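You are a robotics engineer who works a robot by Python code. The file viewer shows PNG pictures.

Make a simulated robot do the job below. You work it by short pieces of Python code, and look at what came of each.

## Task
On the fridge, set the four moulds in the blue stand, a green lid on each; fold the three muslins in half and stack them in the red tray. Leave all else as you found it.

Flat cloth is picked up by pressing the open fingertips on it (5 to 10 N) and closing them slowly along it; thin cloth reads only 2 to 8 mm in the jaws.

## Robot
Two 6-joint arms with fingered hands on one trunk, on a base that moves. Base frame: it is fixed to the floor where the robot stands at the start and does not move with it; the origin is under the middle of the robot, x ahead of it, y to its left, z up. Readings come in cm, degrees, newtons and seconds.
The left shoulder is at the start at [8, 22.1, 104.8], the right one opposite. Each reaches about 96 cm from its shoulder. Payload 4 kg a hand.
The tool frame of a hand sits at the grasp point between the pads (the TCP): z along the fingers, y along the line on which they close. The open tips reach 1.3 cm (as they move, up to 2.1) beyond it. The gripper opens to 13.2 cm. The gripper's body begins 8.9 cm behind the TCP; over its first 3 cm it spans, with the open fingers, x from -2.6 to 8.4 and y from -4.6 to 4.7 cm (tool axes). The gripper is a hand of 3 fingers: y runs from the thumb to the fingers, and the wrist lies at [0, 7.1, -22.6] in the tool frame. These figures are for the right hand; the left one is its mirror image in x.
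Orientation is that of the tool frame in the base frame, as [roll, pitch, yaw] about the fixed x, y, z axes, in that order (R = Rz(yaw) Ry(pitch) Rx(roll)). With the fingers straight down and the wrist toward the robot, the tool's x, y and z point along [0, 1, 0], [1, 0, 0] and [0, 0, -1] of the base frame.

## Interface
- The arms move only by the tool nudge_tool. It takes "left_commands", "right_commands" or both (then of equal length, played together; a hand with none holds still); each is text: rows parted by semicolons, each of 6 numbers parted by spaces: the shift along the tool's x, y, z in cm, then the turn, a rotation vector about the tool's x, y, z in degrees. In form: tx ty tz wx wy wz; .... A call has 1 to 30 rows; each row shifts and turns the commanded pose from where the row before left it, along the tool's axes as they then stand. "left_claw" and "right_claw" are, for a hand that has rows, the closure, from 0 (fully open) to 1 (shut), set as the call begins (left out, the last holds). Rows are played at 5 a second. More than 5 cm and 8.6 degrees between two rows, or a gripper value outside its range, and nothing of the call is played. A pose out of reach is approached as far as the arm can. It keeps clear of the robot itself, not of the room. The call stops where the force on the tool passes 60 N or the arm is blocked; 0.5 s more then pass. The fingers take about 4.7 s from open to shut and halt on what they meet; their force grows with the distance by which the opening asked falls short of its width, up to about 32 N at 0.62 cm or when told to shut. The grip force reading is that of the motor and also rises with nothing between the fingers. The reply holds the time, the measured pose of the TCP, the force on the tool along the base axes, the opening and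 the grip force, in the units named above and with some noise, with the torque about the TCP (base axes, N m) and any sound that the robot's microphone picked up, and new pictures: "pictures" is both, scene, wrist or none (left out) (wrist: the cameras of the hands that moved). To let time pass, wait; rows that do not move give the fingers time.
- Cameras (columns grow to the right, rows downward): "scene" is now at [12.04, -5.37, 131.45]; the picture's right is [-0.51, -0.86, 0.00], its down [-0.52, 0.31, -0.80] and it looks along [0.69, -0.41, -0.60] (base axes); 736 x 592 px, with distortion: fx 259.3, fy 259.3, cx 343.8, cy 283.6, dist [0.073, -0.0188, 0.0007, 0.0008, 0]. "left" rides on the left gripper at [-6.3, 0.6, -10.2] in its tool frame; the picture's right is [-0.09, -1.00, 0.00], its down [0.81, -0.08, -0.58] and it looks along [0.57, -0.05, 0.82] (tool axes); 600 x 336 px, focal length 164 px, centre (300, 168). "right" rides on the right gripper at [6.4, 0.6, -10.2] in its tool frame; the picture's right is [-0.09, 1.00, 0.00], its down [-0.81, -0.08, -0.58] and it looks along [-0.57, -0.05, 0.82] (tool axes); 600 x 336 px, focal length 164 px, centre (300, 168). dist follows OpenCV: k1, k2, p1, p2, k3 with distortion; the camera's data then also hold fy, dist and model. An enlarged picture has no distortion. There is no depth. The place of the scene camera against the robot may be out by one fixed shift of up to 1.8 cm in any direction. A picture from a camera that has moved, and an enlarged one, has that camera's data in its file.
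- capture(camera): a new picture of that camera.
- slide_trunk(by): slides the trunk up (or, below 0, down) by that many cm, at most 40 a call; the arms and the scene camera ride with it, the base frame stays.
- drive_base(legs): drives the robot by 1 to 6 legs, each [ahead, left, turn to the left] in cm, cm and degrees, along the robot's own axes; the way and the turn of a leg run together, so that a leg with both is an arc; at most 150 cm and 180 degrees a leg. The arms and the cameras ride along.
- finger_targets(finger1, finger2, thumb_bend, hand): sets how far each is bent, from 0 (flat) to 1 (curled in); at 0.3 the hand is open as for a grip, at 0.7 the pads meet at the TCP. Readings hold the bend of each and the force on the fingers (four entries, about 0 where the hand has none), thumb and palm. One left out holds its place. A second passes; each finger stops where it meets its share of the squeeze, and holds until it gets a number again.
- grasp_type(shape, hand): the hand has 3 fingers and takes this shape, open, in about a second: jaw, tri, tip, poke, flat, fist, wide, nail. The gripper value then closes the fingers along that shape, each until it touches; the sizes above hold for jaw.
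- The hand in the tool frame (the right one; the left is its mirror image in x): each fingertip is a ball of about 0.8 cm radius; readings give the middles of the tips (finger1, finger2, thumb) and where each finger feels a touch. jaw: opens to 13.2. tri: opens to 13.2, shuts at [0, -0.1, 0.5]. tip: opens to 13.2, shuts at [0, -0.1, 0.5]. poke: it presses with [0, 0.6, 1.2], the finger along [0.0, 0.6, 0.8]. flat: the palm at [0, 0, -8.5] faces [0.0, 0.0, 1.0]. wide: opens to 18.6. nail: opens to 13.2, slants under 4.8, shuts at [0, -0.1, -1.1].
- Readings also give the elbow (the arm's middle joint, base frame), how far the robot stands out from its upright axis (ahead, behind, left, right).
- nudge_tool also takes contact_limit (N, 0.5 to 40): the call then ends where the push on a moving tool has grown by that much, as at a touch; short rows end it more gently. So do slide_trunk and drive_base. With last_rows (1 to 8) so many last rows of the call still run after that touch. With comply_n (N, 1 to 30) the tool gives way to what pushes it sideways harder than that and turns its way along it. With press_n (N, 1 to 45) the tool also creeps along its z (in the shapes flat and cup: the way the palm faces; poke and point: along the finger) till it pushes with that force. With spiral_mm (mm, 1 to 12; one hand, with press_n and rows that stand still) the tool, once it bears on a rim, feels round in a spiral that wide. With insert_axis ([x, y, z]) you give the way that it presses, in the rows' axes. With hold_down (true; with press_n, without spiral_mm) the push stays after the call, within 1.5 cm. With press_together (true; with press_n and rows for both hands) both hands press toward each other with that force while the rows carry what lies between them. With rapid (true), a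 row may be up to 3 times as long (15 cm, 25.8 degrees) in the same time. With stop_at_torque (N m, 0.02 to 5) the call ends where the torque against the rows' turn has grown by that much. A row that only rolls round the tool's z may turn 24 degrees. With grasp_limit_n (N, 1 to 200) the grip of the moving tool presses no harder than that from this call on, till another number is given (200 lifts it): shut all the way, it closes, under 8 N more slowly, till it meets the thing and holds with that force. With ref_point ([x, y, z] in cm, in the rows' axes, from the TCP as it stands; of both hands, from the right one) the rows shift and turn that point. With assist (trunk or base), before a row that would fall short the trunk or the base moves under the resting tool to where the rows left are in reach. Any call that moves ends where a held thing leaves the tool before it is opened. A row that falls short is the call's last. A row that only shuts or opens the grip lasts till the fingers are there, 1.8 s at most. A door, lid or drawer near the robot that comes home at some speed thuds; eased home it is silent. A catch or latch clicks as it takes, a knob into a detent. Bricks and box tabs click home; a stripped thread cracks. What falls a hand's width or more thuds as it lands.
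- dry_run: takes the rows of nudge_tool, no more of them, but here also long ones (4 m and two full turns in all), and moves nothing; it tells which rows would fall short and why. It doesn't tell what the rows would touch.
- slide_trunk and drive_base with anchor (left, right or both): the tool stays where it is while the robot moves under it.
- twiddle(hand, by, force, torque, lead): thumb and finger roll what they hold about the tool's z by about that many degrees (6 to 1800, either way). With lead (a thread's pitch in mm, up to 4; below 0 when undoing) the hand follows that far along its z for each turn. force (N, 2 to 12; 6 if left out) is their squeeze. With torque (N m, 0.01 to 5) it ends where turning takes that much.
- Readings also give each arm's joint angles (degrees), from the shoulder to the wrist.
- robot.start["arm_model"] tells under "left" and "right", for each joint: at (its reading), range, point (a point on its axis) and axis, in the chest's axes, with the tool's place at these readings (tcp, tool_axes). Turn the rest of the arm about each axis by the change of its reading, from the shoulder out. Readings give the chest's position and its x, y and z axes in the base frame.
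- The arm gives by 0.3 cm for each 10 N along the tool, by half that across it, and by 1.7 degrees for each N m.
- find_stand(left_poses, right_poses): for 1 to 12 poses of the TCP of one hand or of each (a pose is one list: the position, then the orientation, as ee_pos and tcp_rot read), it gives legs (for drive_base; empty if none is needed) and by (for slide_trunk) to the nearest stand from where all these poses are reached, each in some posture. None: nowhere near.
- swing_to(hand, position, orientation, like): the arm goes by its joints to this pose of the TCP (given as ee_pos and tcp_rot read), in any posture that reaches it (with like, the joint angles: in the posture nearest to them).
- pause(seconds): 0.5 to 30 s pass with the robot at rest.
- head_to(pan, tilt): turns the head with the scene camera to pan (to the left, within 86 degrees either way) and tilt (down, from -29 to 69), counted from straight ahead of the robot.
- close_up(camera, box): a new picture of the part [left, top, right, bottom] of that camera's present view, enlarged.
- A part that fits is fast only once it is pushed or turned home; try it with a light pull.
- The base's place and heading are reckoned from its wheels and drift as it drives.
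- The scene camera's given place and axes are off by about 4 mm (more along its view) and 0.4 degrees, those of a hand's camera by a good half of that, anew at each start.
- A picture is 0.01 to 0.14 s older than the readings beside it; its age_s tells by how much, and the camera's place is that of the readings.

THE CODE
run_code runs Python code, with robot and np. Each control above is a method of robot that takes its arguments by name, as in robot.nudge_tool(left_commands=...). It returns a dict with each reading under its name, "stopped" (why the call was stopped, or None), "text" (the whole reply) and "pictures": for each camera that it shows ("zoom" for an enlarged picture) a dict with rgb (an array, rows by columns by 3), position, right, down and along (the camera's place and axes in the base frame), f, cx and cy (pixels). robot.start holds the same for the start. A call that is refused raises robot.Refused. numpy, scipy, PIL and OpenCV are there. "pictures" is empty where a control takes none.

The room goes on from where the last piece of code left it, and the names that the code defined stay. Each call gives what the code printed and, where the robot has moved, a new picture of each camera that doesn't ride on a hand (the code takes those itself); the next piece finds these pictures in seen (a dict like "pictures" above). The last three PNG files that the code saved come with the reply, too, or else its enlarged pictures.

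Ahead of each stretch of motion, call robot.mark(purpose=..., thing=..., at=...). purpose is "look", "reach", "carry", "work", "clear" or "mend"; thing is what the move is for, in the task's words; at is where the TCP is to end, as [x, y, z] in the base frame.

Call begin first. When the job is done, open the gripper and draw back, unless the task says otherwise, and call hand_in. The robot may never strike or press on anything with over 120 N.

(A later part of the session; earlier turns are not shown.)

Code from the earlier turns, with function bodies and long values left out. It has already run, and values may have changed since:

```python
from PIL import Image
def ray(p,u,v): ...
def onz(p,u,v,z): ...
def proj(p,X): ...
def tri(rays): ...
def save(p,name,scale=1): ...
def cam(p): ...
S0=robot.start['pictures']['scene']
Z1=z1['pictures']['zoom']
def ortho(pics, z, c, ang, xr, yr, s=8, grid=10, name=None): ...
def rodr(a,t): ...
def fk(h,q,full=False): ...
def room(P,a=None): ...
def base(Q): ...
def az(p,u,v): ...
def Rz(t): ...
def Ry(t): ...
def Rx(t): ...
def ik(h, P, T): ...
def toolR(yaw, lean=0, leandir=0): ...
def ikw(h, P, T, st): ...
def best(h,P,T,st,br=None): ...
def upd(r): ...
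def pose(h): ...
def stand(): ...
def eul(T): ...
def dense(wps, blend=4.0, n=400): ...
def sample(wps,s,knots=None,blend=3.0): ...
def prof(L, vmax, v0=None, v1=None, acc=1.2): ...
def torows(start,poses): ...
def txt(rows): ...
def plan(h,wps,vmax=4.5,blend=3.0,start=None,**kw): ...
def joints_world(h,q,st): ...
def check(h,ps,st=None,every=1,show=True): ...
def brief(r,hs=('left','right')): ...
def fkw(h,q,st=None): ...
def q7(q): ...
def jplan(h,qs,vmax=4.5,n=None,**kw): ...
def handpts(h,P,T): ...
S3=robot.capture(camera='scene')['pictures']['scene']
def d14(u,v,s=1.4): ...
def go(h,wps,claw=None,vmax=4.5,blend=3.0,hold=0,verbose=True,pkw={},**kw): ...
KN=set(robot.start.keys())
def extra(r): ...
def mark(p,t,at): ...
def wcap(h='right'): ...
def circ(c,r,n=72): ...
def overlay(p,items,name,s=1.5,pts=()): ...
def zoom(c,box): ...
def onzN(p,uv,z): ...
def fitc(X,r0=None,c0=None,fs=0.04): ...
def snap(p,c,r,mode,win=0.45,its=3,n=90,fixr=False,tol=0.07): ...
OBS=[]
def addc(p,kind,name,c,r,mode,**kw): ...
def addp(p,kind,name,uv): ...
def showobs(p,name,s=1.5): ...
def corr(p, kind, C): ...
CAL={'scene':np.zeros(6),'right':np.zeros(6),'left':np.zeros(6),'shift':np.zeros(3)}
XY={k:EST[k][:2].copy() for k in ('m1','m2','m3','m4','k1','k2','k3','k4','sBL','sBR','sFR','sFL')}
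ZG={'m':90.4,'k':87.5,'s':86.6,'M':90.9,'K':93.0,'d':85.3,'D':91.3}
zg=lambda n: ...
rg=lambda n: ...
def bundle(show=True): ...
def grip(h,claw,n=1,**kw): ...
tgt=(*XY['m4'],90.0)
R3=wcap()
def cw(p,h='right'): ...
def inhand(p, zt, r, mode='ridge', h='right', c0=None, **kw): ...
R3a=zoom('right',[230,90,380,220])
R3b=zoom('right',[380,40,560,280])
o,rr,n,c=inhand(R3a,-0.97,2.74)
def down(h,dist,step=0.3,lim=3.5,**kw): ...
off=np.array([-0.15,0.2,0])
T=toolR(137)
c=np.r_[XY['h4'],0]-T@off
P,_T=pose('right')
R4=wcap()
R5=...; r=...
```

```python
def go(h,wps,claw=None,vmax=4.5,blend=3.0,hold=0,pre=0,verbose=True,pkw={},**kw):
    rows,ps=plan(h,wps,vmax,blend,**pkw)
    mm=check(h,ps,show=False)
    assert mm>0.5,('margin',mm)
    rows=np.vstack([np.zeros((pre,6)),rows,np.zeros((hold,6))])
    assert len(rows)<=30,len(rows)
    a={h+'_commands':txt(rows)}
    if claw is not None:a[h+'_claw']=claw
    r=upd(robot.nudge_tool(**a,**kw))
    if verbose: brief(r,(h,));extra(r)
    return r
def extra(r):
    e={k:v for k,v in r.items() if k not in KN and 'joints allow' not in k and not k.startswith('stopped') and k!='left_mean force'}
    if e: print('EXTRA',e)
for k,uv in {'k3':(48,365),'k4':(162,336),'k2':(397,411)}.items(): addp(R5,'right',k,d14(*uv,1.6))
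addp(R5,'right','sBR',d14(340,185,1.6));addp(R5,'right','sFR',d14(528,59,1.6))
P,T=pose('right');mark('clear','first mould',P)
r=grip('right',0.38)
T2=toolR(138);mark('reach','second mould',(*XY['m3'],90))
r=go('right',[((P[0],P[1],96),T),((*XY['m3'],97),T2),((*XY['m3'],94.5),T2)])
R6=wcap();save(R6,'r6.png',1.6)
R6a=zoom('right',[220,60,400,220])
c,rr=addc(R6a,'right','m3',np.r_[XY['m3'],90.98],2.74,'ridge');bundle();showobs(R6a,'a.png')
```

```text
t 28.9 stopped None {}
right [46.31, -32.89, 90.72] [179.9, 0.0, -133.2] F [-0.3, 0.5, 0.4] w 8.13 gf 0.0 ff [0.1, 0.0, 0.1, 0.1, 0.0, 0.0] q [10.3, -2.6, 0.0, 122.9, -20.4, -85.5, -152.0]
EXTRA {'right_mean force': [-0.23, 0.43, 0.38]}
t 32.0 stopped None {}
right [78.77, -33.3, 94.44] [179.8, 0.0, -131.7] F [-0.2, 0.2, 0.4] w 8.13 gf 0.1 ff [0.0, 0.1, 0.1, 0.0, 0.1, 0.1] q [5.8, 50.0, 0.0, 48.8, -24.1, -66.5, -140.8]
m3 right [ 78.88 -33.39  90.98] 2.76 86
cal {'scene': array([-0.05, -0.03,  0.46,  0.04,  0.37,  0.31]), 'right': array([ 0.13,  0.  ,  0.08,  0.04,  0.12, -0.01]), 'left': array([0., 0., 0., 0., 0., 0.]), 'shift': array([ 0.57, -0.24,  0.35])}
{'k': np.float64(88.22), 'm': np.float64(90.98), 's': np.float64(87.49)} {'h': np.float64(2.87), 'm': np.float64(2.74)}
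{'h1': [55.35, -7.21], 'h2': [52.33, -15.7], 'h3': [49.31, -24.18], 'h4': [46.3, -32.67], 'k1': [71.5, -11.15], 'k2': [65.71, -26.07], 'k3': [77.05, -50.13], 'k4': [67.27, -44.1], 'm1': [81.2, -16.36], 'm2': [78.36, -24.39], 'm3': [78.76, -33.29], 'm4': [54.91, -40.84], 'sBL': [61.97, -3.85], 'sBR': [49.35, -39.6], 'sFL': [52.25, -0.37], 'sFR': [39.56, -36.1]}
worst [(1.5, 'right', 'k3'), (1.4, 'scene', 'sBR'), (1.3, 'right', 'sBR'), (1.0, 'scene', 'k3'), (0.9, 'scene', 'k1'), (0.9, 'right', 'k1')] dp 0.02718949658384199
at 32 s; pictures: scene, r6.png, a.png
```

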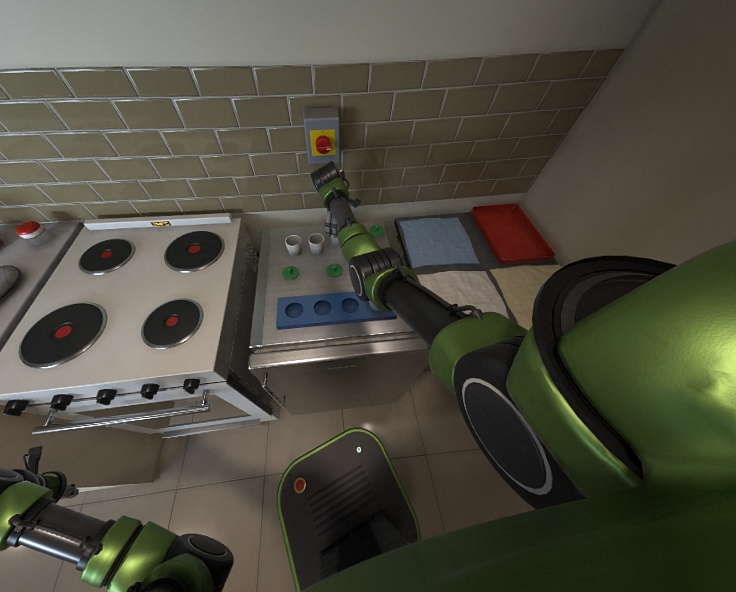

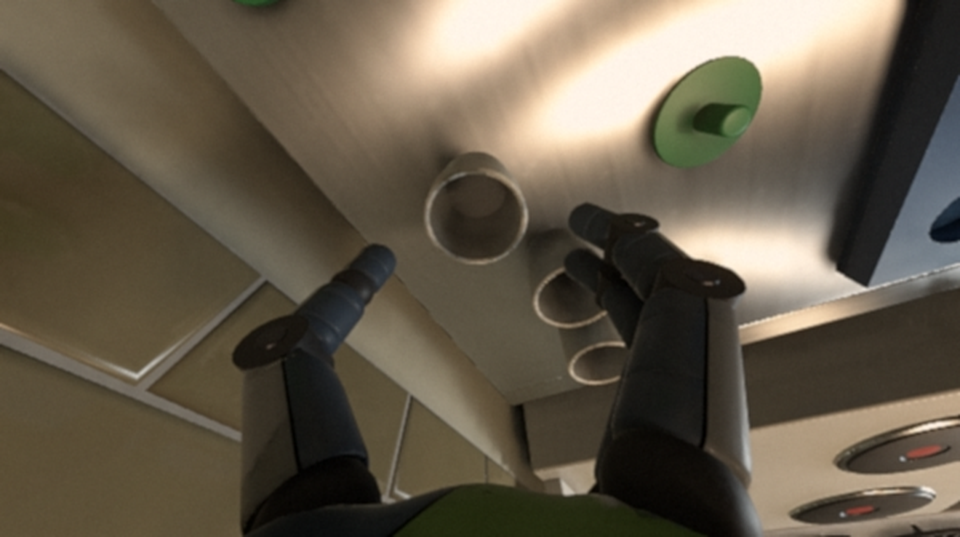

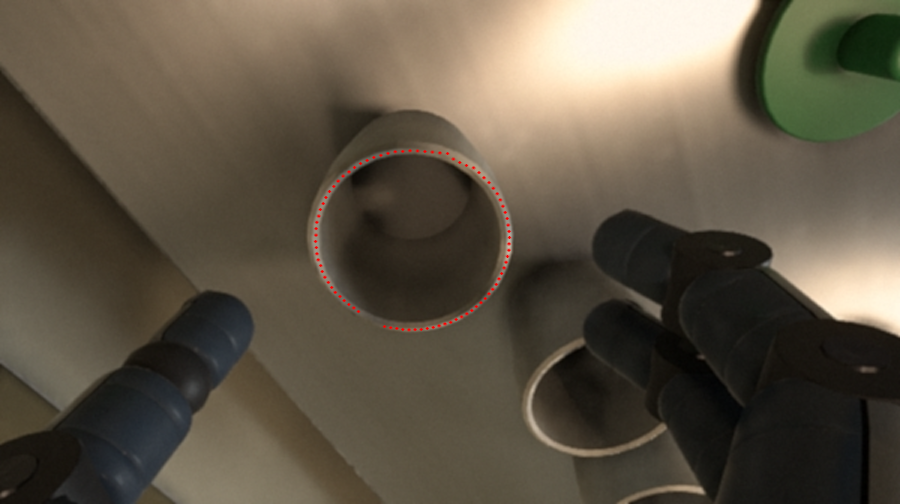

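```python
cs=lambda p:corr(p,'scene',CAL)
for a,b in [((287,141),(322,145)),((269,167),(309,163)),((304,165),(340,163))]: print('switch',room(tri([ray(cs(S0),*a),ray(cs(S3),*b)])[0]))
R6b=zoom('right',[380,20,510,120]);save(R6b,'a.png',1.5)
addp(R6,'right','k2',d14(737,122,1.6))
tgt=(*(XY['m3']-(toolR(138)@[0,0.12,0])[:2]),90.0);mark('reach','second mould',tgt)
r=go('right',[(tgt,toolR(138))],vmax=2.5)
r=grip('right',1.0,grasp_limit_n=7)
R7a=zoom('right',[230,90,380,220])
o,rr,n,c=inhand(R7a,-0.97,2.74);print('in hand',o,rr,n,c);_=overlay(cw(R7a),[(c,rr)],'b.png')
```

```text
switch [ 90.73  -3.64 120.22]
switch [ 92.4    1.34 114.07]
switch [ 90.29  -8.1  114.67]
t 33.3 stopped None {}
right [78.88, -33.43, 89.96] [-179.8, 0.1, -132.2] F [-0.1, 0.6, 0.7] w 8.13 gf 0.1 ff [0.0, 0.0, 0.0, 0.0, 0.0, 0.0] q [5.8, 50.5, 0.0, 40.2, -26.5, -59.2, -136.2]
t 35.2 stopped None {}
right [78.9, -33.43, 89.95] [-179.8, 0.1, -132.2] F [-0.2, 0.7, 1.0] w 4.9 gf 6.9 ff [3.6, 3.0, 0.0, 0.0, 6.5, 0.0] q [5.8, 50.5, 0.0, 40.2, -26.5, -59.2, -136.2]
EXTRA {'right_mean force': [-0.23, 0.5, 0.75], 'right_touch': [[1.03, 2.74, 0.49], [-1.05, 2.68, 0.48], [0.12, -2.61, 0.28]]}
in hand [-0.11  0.35 -0.97] 2.797774181544659 72 [ 78.71 -33.11  90.92]
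at 35 s; pictures: scene, a.png, b.png
```

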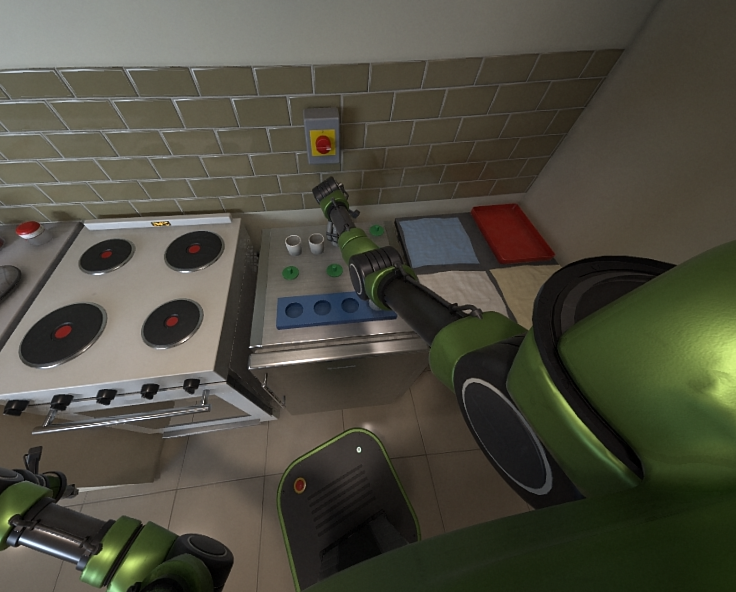

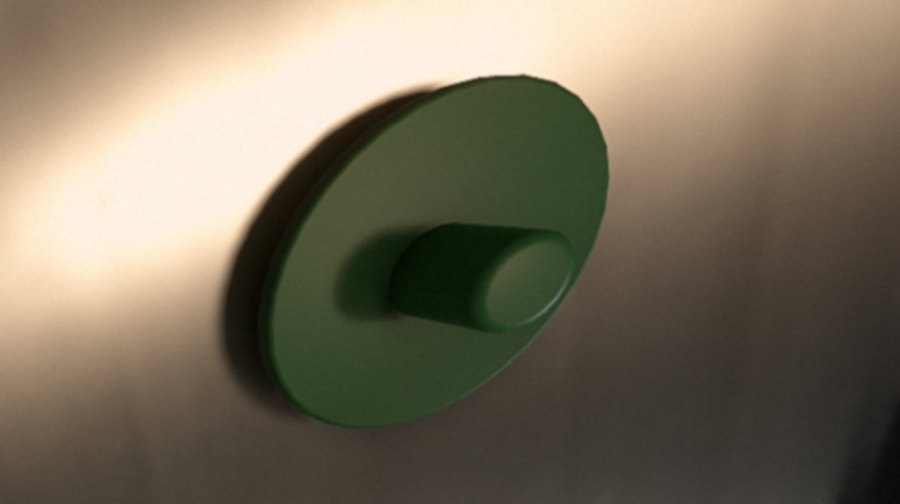

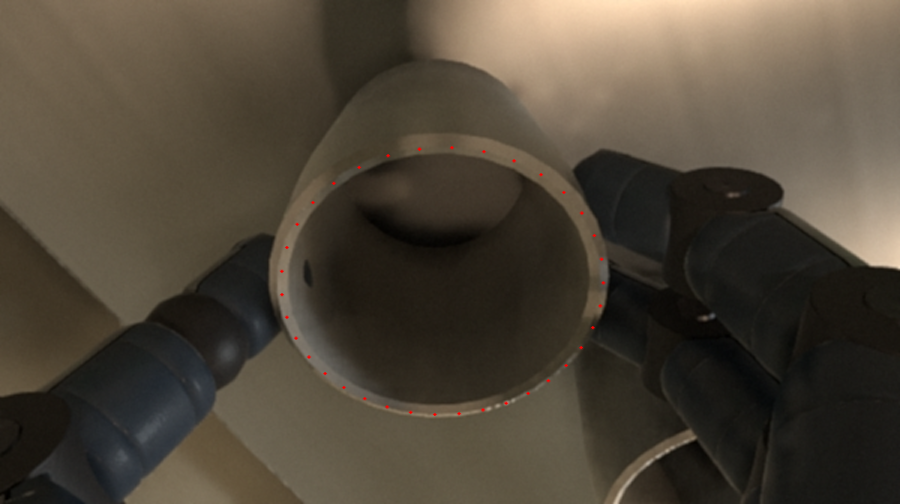

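```python
def place_mould(hole,yaw,off,label):
    T=toolR(yaw);c=np.r_[XY[hole],0]-T@np.array([off[0],off[1],0]);P,Tp=pose('right')
    mark('carry',label+' into the blue stand',(c[0],c[1],90.6))
    r=go('right',[((P[0],P[1],95.3),Tp),((c[0],c[1],95.3),T),((c[0],c[1],91.8),T)],vmax=4,blend=2.0)
    if r['stopped']: return False
    r=down('right',1.8)
    return bool(r['stopped']) and 90.2<r['right_ee_pos'][2]<91.0
def next_mould(name,yaw,prev,label):
    P,T=pose('right');mark('clear',prev,P);grip('right',0.38)
    T2=toolR(yaw);mark('reach',label,(*XY[name],90))
    r=go('right',[((P[0],P[1],96),T),((*XY[name],96.5),T2),((*XY[name],94.5),T2)])
    Z=zoom('right',[220,60,400,220]);addc(Z,'right',name,np.r_[XY[name],90.98],2.74,'ridge');bundle(False);print(name,XY[name]);return Z
def take_mould(name,yaw):
    tgt=(*(XY[name]-(toolR(yaw)@[0,0.15,0])[:2]),90.0)
    go('right',[(tgt,toolR(yaw))],vmax=2.5);r=grip('right',1.0,grasp_limit_n=7)
    Z=zoom('right',[230,90,380,220]);o,rr,n,c=inhand(Z,-0.97,2.74);print('in hand',o,rr,n,c);overlay(cw(Z),[(c,rr)],'b.png');return o
ok=place_mould('h3',142,(-0.05,0.27),'second mould');print(ok)
save(wcap(),'r.png',1.6)
if ok:
    Z=next_mould('m2',142,'second mould','third mould');showobs(Z,'a.png')
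    o=take_mould('m2',142)
```

```text
t 38.3 stopped None {}
right [49.4, -24.32, 91.9] [179.8, -0.3, -128.0] F [0.0, 0.3, 0.5] w 4.9 gf 6.7 ff [3.7, 3.0, 0.0, 0.1, 6.6, 0.0] q [-3.4, 1.6, 0.0, 120.5, -25.3, -90.1, -146.1]
EXTRA {'right_touch': [[1.0, 2.8, 0.51], [-1.02, 2.67, 0.5], [0.1, -2.59, 0.26]]}
t 40.1 stopped stopped in row 6 (right hand): the force on the tool changed by as much as was asked; the commanded pose now lies on the row's line, as far along as the tool got {}
right [49.38, -24.33, 90.68] [179.8, -0.3, -128.0] F [0.3, 0.4, 0.6] w 4.9 gf 7.2 ff [3.9, 3.5, 0.1, 0.0, 7.4, 0.0] q [-3.4, 0.8, 0.0, 119.2, -25.2, -88.3, -145.2]
EXTRA {'right_touch': [[1.03, 2.75, 0.47], [-1.02, 2.72, 0.54], [0.14, -2.56, 0.35]]}
True
t 41.4 stopped None {}
right [49.37, -24.34, 90.7] [179.8, -0.3, -128.0] F [-0.2, 0.4, 0.4] w 8.22 gf 0.1 ff [0.0, 0.0, 0.0, 0.1, 0.1, 0.1] q [-3.4, 0.8, 0.0, 119.2, -25.3, -88.2, -145.2]
EXTRA {'right_mean force': [-0.15, 0.42, 0.46]}
t 44.4 stopped None {}
right [78.42, -24.37, 94.54] [180.0, 0.1, -128.0] F [-0.2, 0.3, 0.4] w 8.22 gf 0.2 ff [0.0, 0.0, 0.0, 0.0, 0.0, 0.0] q [-1.7, 47.6, 0.0, 53.4, -25.8, -70.0, -138.0]
m2 right [ 78.49 -24.49  90.98] 2.76 84
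m2 [ 78.33 -24.4 ]
t 45.5 stopped None {}
right [78.42, -24.52, 90.07] [180.0, 0.1, -128.0] F [-0.5, 0.5, 0.5] w 8.22 gf 0.1 ff [0.1, 0.1, 0.0, 0.1, 0.0, 0.1] q [-1.6, 47.4, 0.0, 46.3, -27.2, -63.5, -134.6]
t 47.5 stopped None {}
right [78.42, -24.53, 90.04] [180.0, 0.1, -128.0] F [-0.5, 0.4, 0.4] w 4.93 gf 6.8 ff [3.6, 2.7, 0.0, 0.1, 6.3, 0.0] q [-1.6, 47.4, 0.0, 46.4, -27.2, -63.4, -134.6]
EXTRA {'right_mean force': [-0.52, 0.53, 0.52], 'right_touch': [[1.08, 2.73, 0.48], [-0.99, 2.65, 0.52], [0.13, -2.65, 0.36]]}
in hand [-0.11  0.32 -0.97] 2.7578826816916777 74 [ 78.23 -24.25  91.01]
at 48 s; pictures: scene, r.png, a.png, b.png
```

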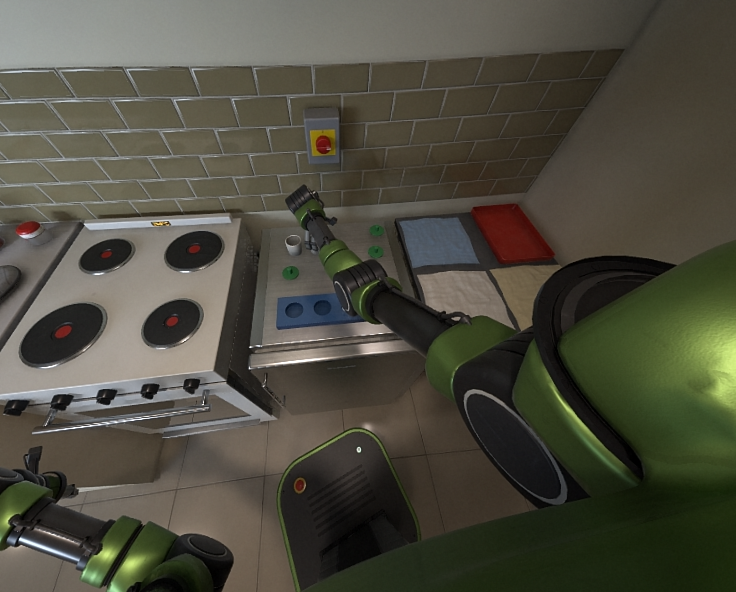

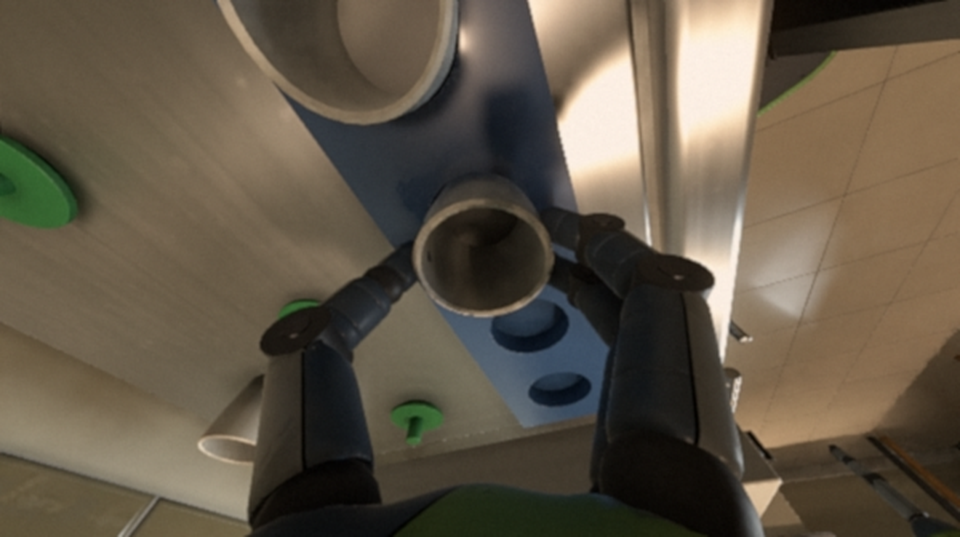

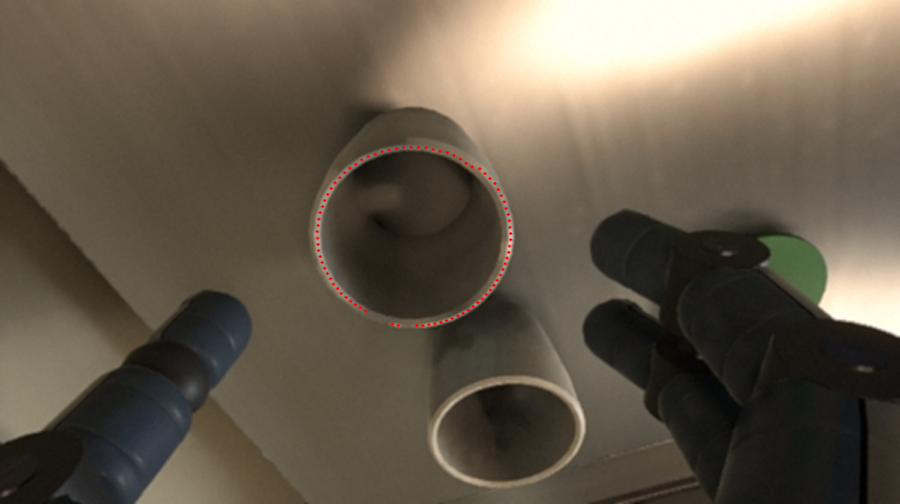

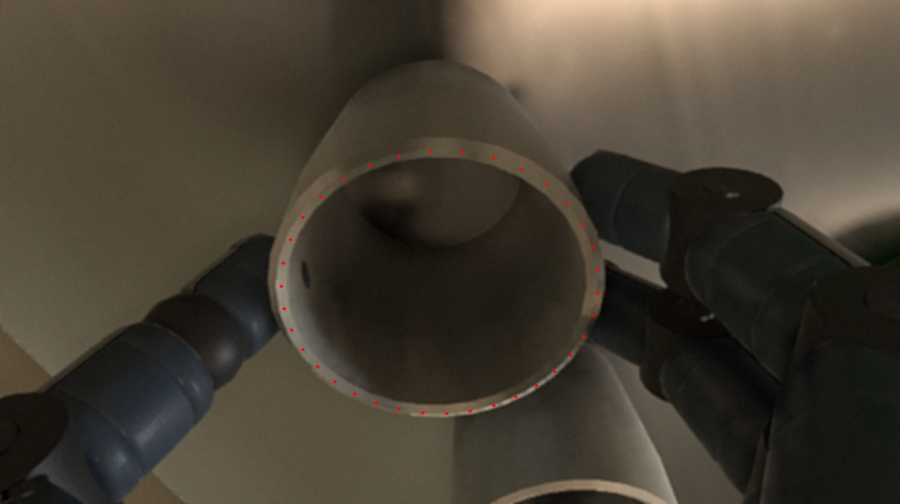

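```python
ok=place_mould('h2',146,(-0.05,0.27),'third mould');print(ok)
R8=wcap();save(R8,'r.png',1.6)
if ok:
    Z=next_mould('m1',146,'third mould','fourth mould');R9=wcap();save(R9,'a.png',1.6)
    R9b=zoom('right',[380,0,560,160])
    o=take_mould('m1',146)
```

```text
t 50.5 stopped None {}
right [52.48, -15.88, 91.73] [-180.0, -0.1, -124.0] F [-0.4, 0.5, 0.1] w 4.93 gf 7.0 ff [3.5, 2.8, 0.0, 0.0, 6.4, 0.0] q [-14.8, 7.1, 0.0, 113.5, -29.0, -91.4, -139.6]
EXTRA {'right_touch': [[1.24, 2.82, 0.51], [-1.04, 2.53, 0.52], [0.11, -2.65, 0.3]]}
t 52.1 stopped stopped in row 6 (right hand): the force on the tool changed by as much as was asked; the commanded pose now lies on the row's line, as far along as the tool got {}
right [52.49, -15.84, 90.72] [-180.0, -0.1, -124.0] F [0.1, 0.2, 1.3] w 4.94 gf 7.0 ff [3.6, 3.1, 0.0, 0.0, 6.8, 0.1] q [-14.8, 6.5, 0.0, 112.5, -29.0, -90.0, -138.8]
EXTRA {'right_touch': [[1.09, 2.79, 0.37], [-1.0, 2.54, 0.46], [0.12, -2.61, 0.33]]}
True
t 53.5 stopped None {}
right [52.46, -15.84, 90.73] [-180.0, -0.1, -124.0] F [-0.2, 0.1, 0.6] w 8.13 gf 0.1 ff [0.1, 0.0, 0.0, 0.1, 0.0, 0.0] q [-14.8, 6.4, 0.0, 112.5, -29.0, -90.0, -138.8]
EXTRA {'right_mean force': [-0.09, 0.36, 0.7]}
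t 56.4 stopped None {}
right [81.24, -16.44, 94.59] [180.0, 0.1, -124.0] F [-0.6, 0.3, 0.6] w 8.14 gf 0.0 ff [0.0, 0.0, 0.1, 0.1, 0.0, 0.0] q [-8.1, 56.4, 0.0, 36.6, -28.6, -63.9, -131.8]
m1 right [ 81.32 -16.44  90.98] 2.76 85
m1 [ 81.16 -16.37]
Traceback (most recent call last):
  File "code31", line 7, in <module>
    o=take_mould('m1',146)
  File "code30", line 16, in take_mould
    go('right',[(tgt,toolR(yaw))],vmax=2.5);r=grip('right',1.0,grasp_limit_n=7)
    ~~^^^^^^^^^^^^^^^^^^^^^^^^^^^^^^^^^^^^^
  File "code28", line 5, in go
    assert mm>0.5,('margin',mm)
           ^^^^^^
AssertionError: ('margin', -99)
at 56 s; pictures: scene, r.png, a.png
```

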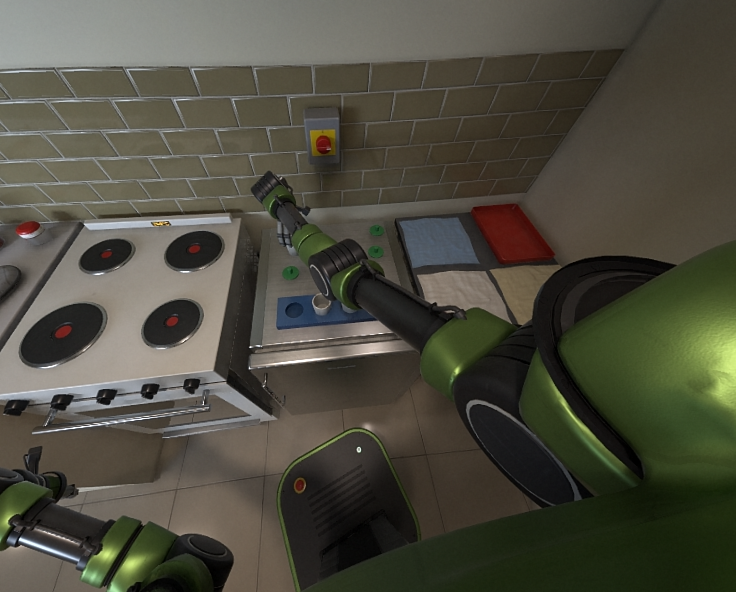

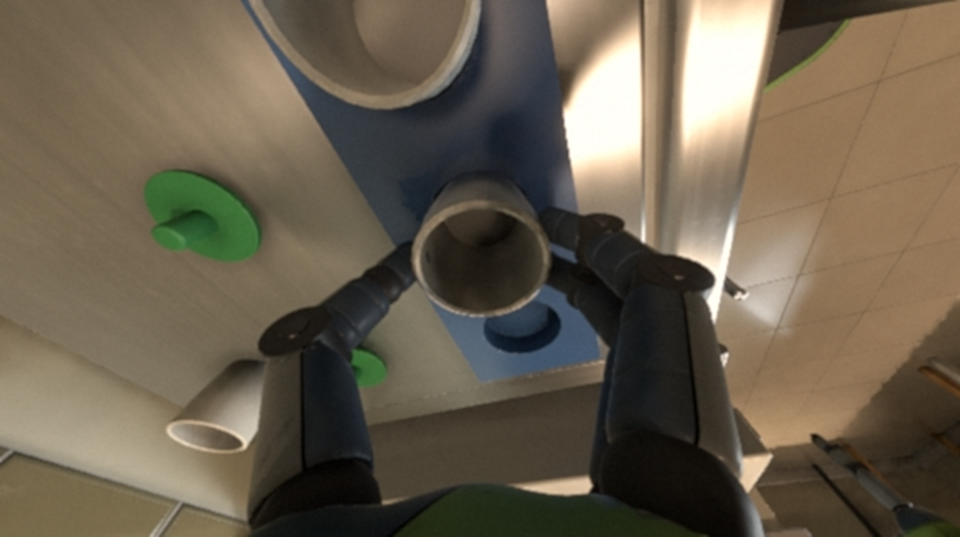

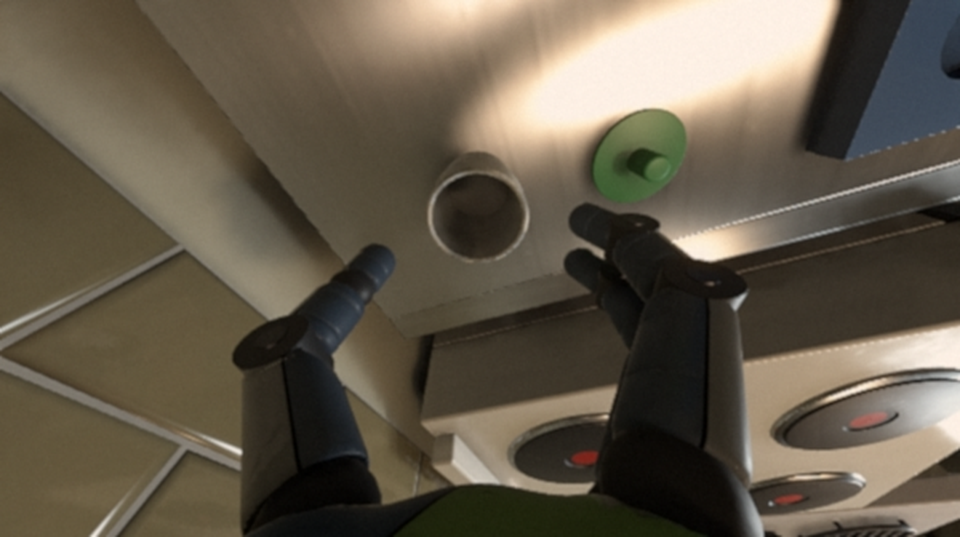

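```python
addp(R9,'right','k1',d14(656,169,1.6));addp(R8,'right','k2',d14(168,236,1.6))
mark('reach','fourth mould',(81.2,-16.45,90.0))
r=upd(robot.slide_trunk(by=-4.6));brief(r,('right',));print(r['chest position'])
r=grip('right',1.0,grasp_limit_n=7)
Z=zoom('right',[230,90,380,220]);o,rr,n,c=inhand(Z,-0.97,2.74);print('in hand',o,rr,n,c);_=overlay(cw(Z),[(c,rr)],'b.png')
```

```text
t 57.6 stopped None {}
right [81.2, -16.41, 90.0] [-179.9, 0.2, -124.0] F [-0.2, 0.6, 0.7] w 8.14 gf 0.0 ff [0.0, 0.1, 0.0, 0.0, 0.0, 0.0] q [-8.1, 56.2, 0.0, 36.9, -28.6, -63.9, -131.8]
[0.35, 0.09, 132.35]
t 60.4 stopped None {}
right [81.21, -16.46, 90.02] [-179.9, 0.2, -124.0] F [-0.1, 0.4, 0.2] w 4.96 gf 6.9 ff [3.6, 2.7, 0.0, 0.0, 6.1, 0.0] q [-8.0, 56.2, 0.0, 37.1, -28.5, -64.0, -131.9]
EXTRA {'right_mean force': [-0.01, 0.62, 0.66], 'right_touch': [[0.96, 2.95, 0.55], [-0.89, 2.7, 0.43], [-0.1, -2.58, 0.32]]}
in hand [-0.18  0.32 -0.97] 2.793683899593738 77 [ 81.04 -16.14  90.99]
at 60 s; pictures: scene, b.png
```

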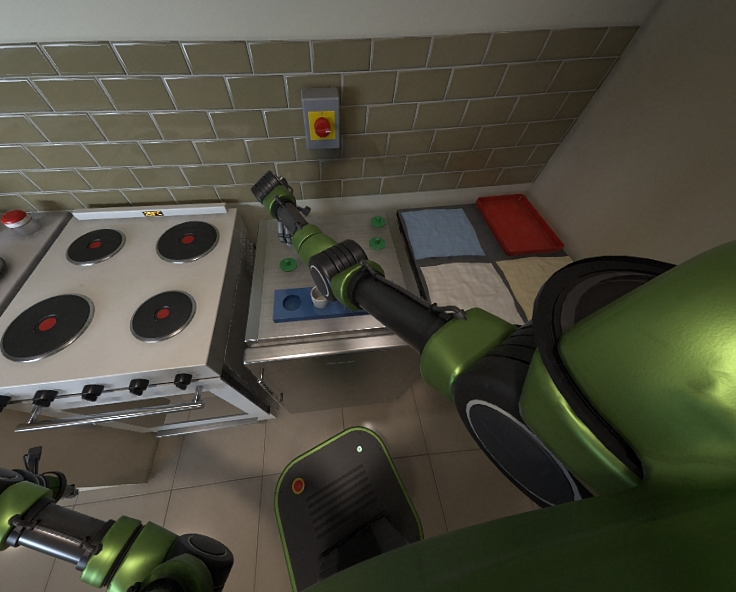

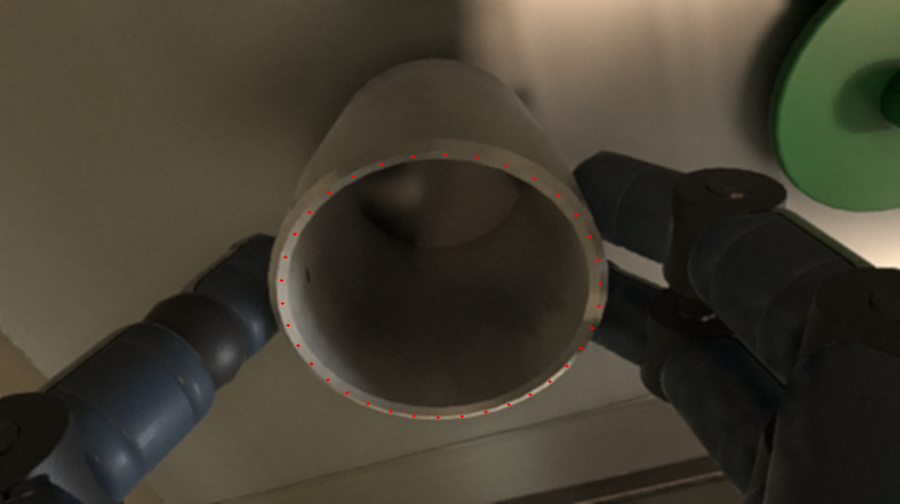

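```python
T=toolR(150);c=np.r_[XY['h1'],0]-T@np.array([-0.1,0.27,0])
mark('carry','fourth mould into the blue stand',(c[0],c[1],90.6))
r=upd(robot.slide_trunk(by=5.0));brief(r,('right',))
r=go('right',[((c[0],c[1],95.2),T),((c[0],c[1],91.8),T)],vmax=4,blend=2.0)
if not r['stopped']: r=down('right',1.8)
R10=wcap();save(R10,'r.png',1.6)
# lid geometry from the earlier enlarged pictures
for Z,k in ((R6b,'k2'),(R9b,'k1')):
    for z in (85.8,86.0,86.2):
        c,rr,U=snap(cw(Z),np.r_[XY[k],z],2.95,'green');print(k,z,c,rr,len(U),XY[k])
print(cam(Z1))
```

```text
t 61.6 stopped None {}
right [81.16, -16.45, 94.99] [-179.9, 0.2, -124.0] F [-0.3, 0.4, -0.2] w 4.96 gf 6.6 ff [3.5, 2.7, 0.0, 0.1, 6.2, 0.1] q [-8.1, 56.1, 0.0, 37.1, -28.6, -64.0, -131.9]
t 64.9 stopped None {}
right [55.47, -7.46, 91.76] [180.0, 0.1, -119.8] F [-0.4, 0.8, -0.1] w 4.96 gf 7.0 ff [3.5, 2.6, 0.0, 0.0, 6.4, 0.1] q [-23.7, 14.1, 0.0, 103.5, -31.1, -90.8, -134.5]
EXTRA {'right_touch': [[0.95, 2.76, 0.53], [-0.84, 2.63, 0.54], [-0.12, -2.54, 0.33]]}
t 66.7 stopped stopped in row 6 (right hand): the force on the tool changed by as much as was asked; the commanded pose now lies on the row's line, as far along as the tool got {}
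right [55.57, -7.45, 90.65] [180.0, 0.1, -119.8] F [-0.6, 0.3, 0.6] w 4.96 gf 7.3 ff [3.9, 3.0, 0.0, 0.0, 6.5, 0.1] q [-23.6, 13.7, 0.0, 102.2, -31.0, -89.2, -133.6]
EXTRA {'right_touch': [[0.98, 2.74, 0.49], [-0.8, 2.7, 0.49], [-0.09, -2.65, 0.31]]}
k2 85.8 [ 65.6  -25.99  85.8 ] 3.0383016837562997 86 [ 65.63 -26.08]
k2 86.0 [ 65.69 -26.11  86.  ] 3.0061361814118546 86 [ 65.63 -26.08]
k2 86.2 [ 65.78 -26.24  86.2 ] 2.9733987582737105 86 [ 65.63 -26.08]
k1 85.8 [ 71.4  -11.12  85.8 ] 3.040904607159209 90 [ 71.44 -11.16]
k1 86.0 [ 71.46 -11.23  86.  ] 3.009268392240248 88 [ 71.44 -11.16]
k1 86.2 [ 71.52 -11.34  86.2 ] 2.977585134697211 89 [ 71.44 -11.16]
{'position': array([ 12.04,  -5.37, 131.45]), 'right': array([-0.51, -0.86,  0.  ]), 'down': array([-0.52,  0.31, -0.8 ]), 'along': array([ 0.69, -0.41, -0.6 ]), 'f': 880.8, 'cx': 479.0, 'cy': 198.7, 'age_s': 0.042}
at 67 s; pictures: scene, r.png
```

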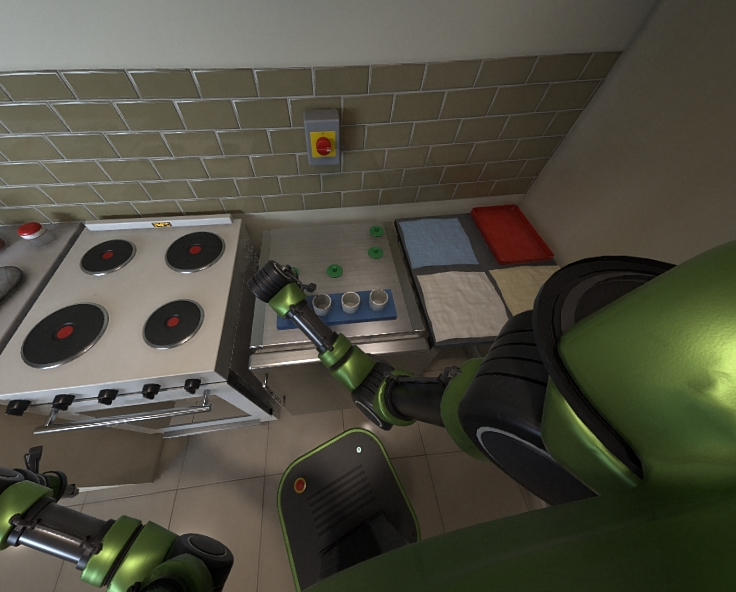

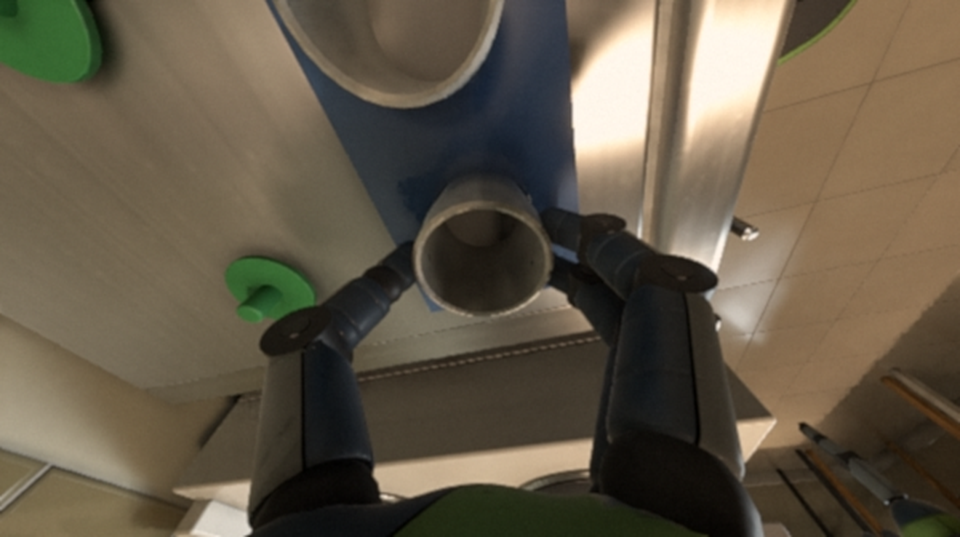

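```python
Za=zoom('right',[120,145,215,215]);save(Za,'a.png',1.4)
Zb=zoom('scene',[270,215,400,335]);save(Zb,'b.png',1.3)
im=Image.fromarray(Z1['rgb'][60:200,470:590]).resize((840,980),Image.BICUBIC);im.save('c.png')
Z=zoom('right',[230,90,380,220]);o,rr,n,c=inhand(Z,-0.97,2.74);print(o,rr,c,XY['h1'])
```

```text
[-0.22  0.29 -0.97] 2.812634381350423 [55.43 -7.12 91.62] [55.3  -7.22]
at 67 s; pictures: a.png, b.png, c.png
```

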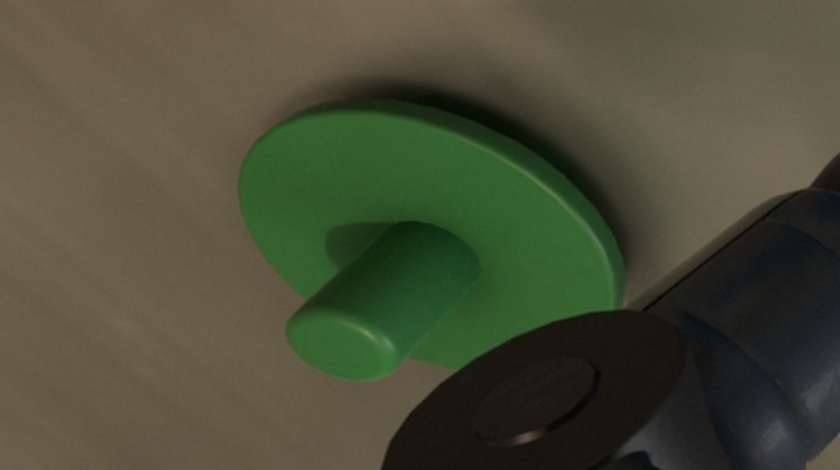

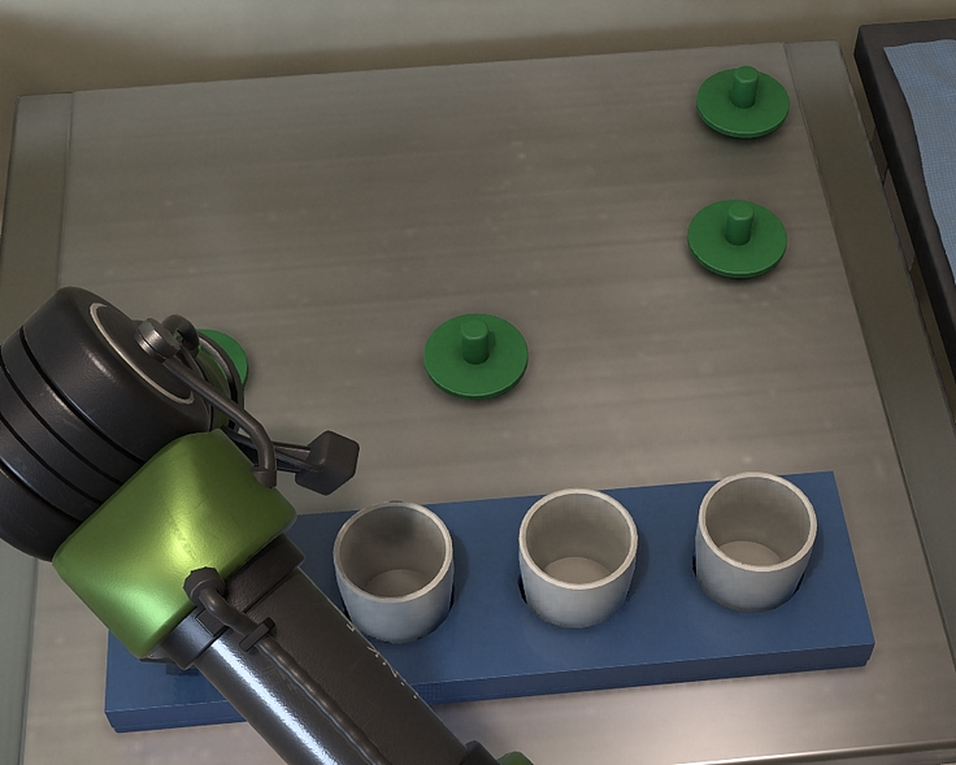

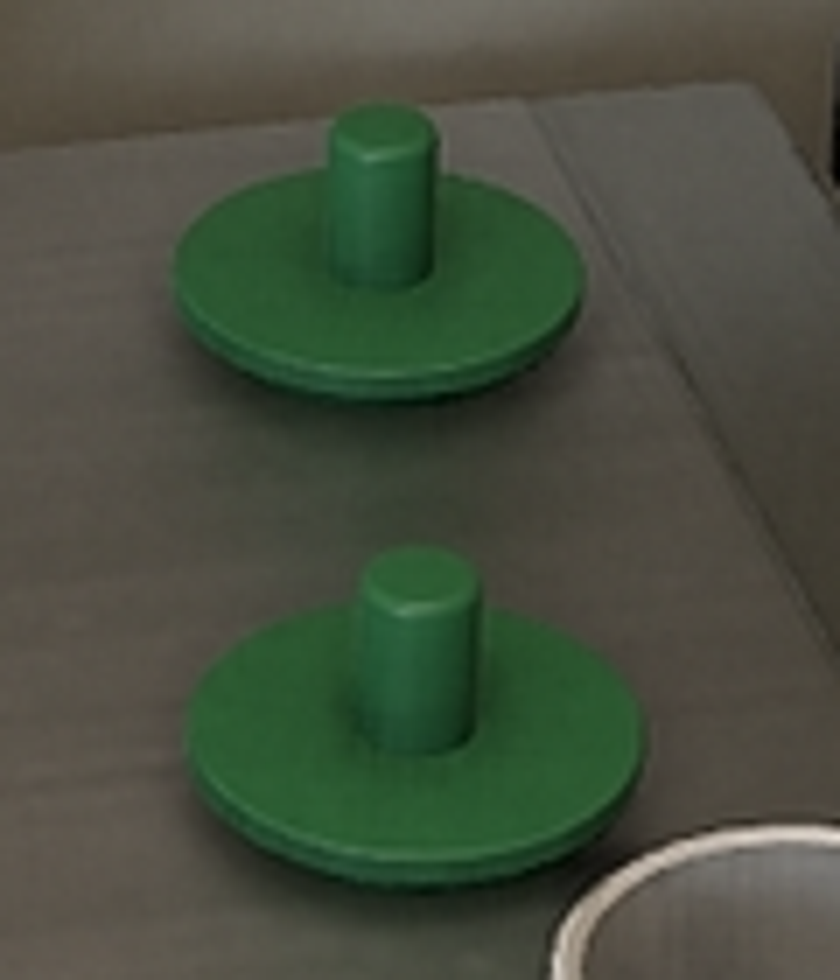

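```python
P,T=pose('right');mark('clear','fourth mould',(P[0],P[1],95))
r=go('right',[((P[0],P[1],95),T)],claw=0.42,pre=1,vmax=2.5)
Z=zoom('right',[220,60,400,220]);ZG['M']=91.6;XY['M1']=XY['h1'].copy()
addc(Z,'right','M1',np.r_[XY['h1'],91.6],2.74,'ridge');showobs(Z,'a.png')
for i in (2,3,4):
    XY['M%d'%i]=XY['h%d'%i].copy();o,d=ray(Zb,0,0);cq,rr,U=snap(cs(Zb),np.r_[XY['h%d'%i],91.6],2.74,'ridge');OBS.append((Zb,'scene','M%d'%i,U));print(i,cq,rr,len(U))
T2=toolR(148);g=np.r_[XY['k1'],0]-T2@np.array([0,0.3,0]);mark('reach','first lid',(g[0],g[1],87.7))
r=go('right',[((g[0],g[1],95),T2),((g[0],g[1],91.5),T2)],claw=0.70,blend=2.5)
print(r['right_fingertips'])
Z=zoom('right',[220,60,400,220]);c,rr,U=snap(cw(Z),np.r_[XY['k1'],85.95],3.0,'green');print(c,rr,len(U),XY['k1']);_=overlay(cw(Z),[(c,rr),((c[0],c[1],88.2),0.8)],'b.png')
```

```text
t 69.0 stopped None {}
right [55.54, -7.44, 94.98] [180.0, 0.1, -119.8] F [-0.1, 0.6, 0.2] w 7.5 gf 0.0 ff [0.0, 0.1, 0.0, 0.0, 0.0, 0.0] q [-23.7, 16.1, 0.0, 106.5, -31.2, -95.0, -137.1]
M1 right [55.46 -7.26 91.6 ] 2.8 83
2 [ 52.35 -15.68  91.6 ] 2.746175690419984 77
3 [ 49.12 -24.2   91.6 ] 2.757430712056859 83
4 [ 46.2  -32.66  91.6 ] 2.759671344506903 87
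t 71.0 stopped None {}
right [71.73, -11.42, 91.49] [-179.8, -0.1, -122.2] F [0.0, 0.6, 0.4] w 4.06 gf 0.0 ff [0.0, 0.1, 0.0, 0.0, 0.0, 0.0] q [-14.1, 36.1, 0.0, 68.4, -28.8, -76.0, -133.9]
[[1.25, 2.81, 0.52], [-1.19, 2.84, 0.44], [0.03, -2.86, 0.4]]
[ 71.47 -11.19  85.95] 2.9894649595432154 84 [ 71.44 -11.16]
at 71 s; pictures: scene, a.png, b.png
```

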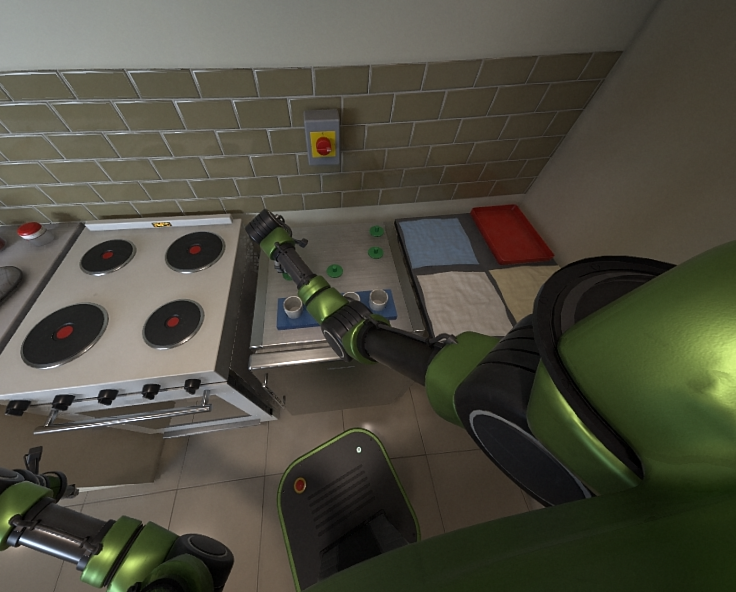

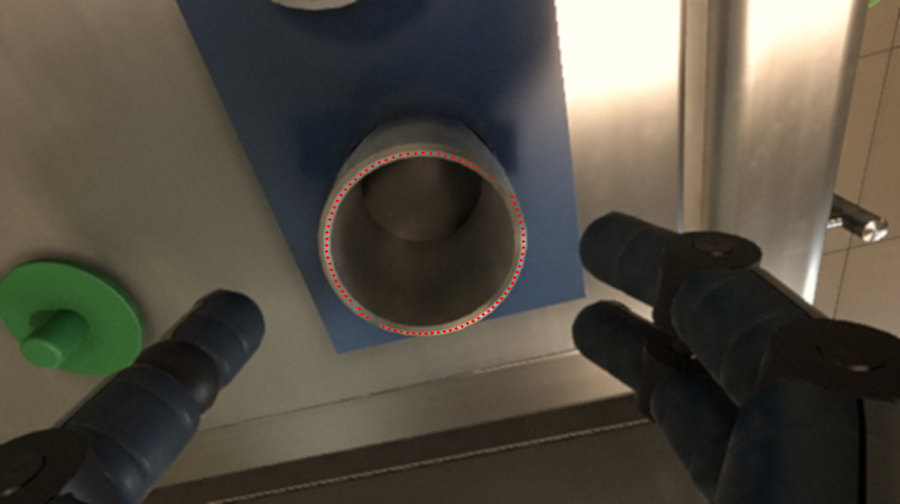

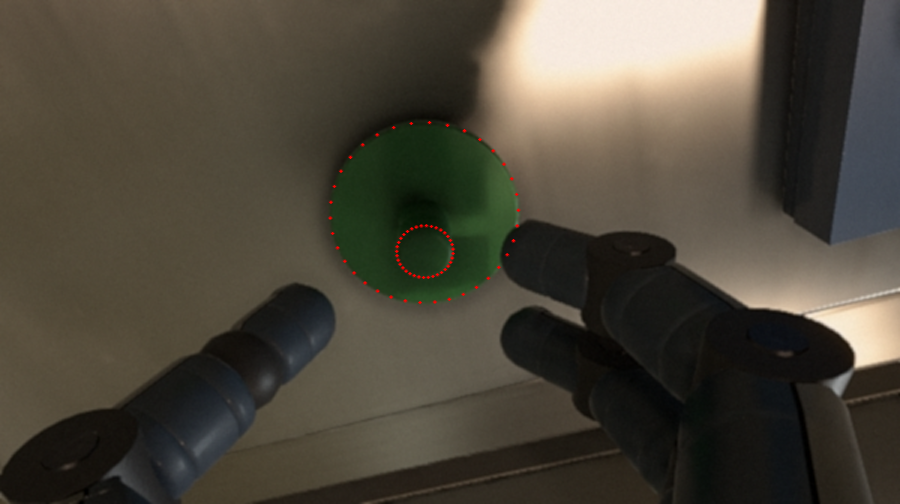

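```python
g=np.r_[c[:2],0]-T2@np.array([0,0.3,0])
r=go('right',[((g[0],g[1],87.75),T2)],vmax=2)
r=grip('right',1.0,grasp_limit_n=8);print(r['right_fingertips'])
Z=zoom('right',[230,80,380,210]);o,rr,n,c=inhand(Z,1.8,3.0,'green');print('in hand',o,rr,n,c);_=overlay(cw(Z),[(c,rr),((c[0],c[1],88.2),0.8)],'b.png')
```

```text
t 72.0 stopped None {}
right [71.64, -11.33, 87.68] [-179.9, -0.1, -122.2] F [-0.1, 0.3, 0.7] w 4.06 gf 0.0 ff [0.1, 0.0, 0.0, 0.0, 0.1, 0.0] q [-14.2, 35.3, 0.0, 63.4, -29.6, -71.0, -130.8]
t 74.4 stopped None {}
right [71.65, -11.34, 87.7] [-179.8, -0.1, -122.2] F [-0.5, 0.2, 0.8] w 0.98 gf 6.0 ff [2.5, 1.1, 0.0, 0.1, 3.1, 0.0] q [-14.2, 35.3, 0.0, 63.4, -29.6, -71.0, -130.8]
EXTRA {'right_mean force': [-0.34, 0.1, 0.82], 'right_touch': [[0.84, 0.74, 0.44], [-0.52, 0.43, 0.29], [0.14, -0.66, 0.35]]}
[[1.24, 1.19, 0.51], [-1.19, 0.71, 0.36], [0.01, -1.38, 0.32]]
in hand [-0.17  0.2   1.8 ] 3.051147250701239 53 [ 71.57 -11.1   85.9 ]
at 74 s; pictures: scene, b.png
```

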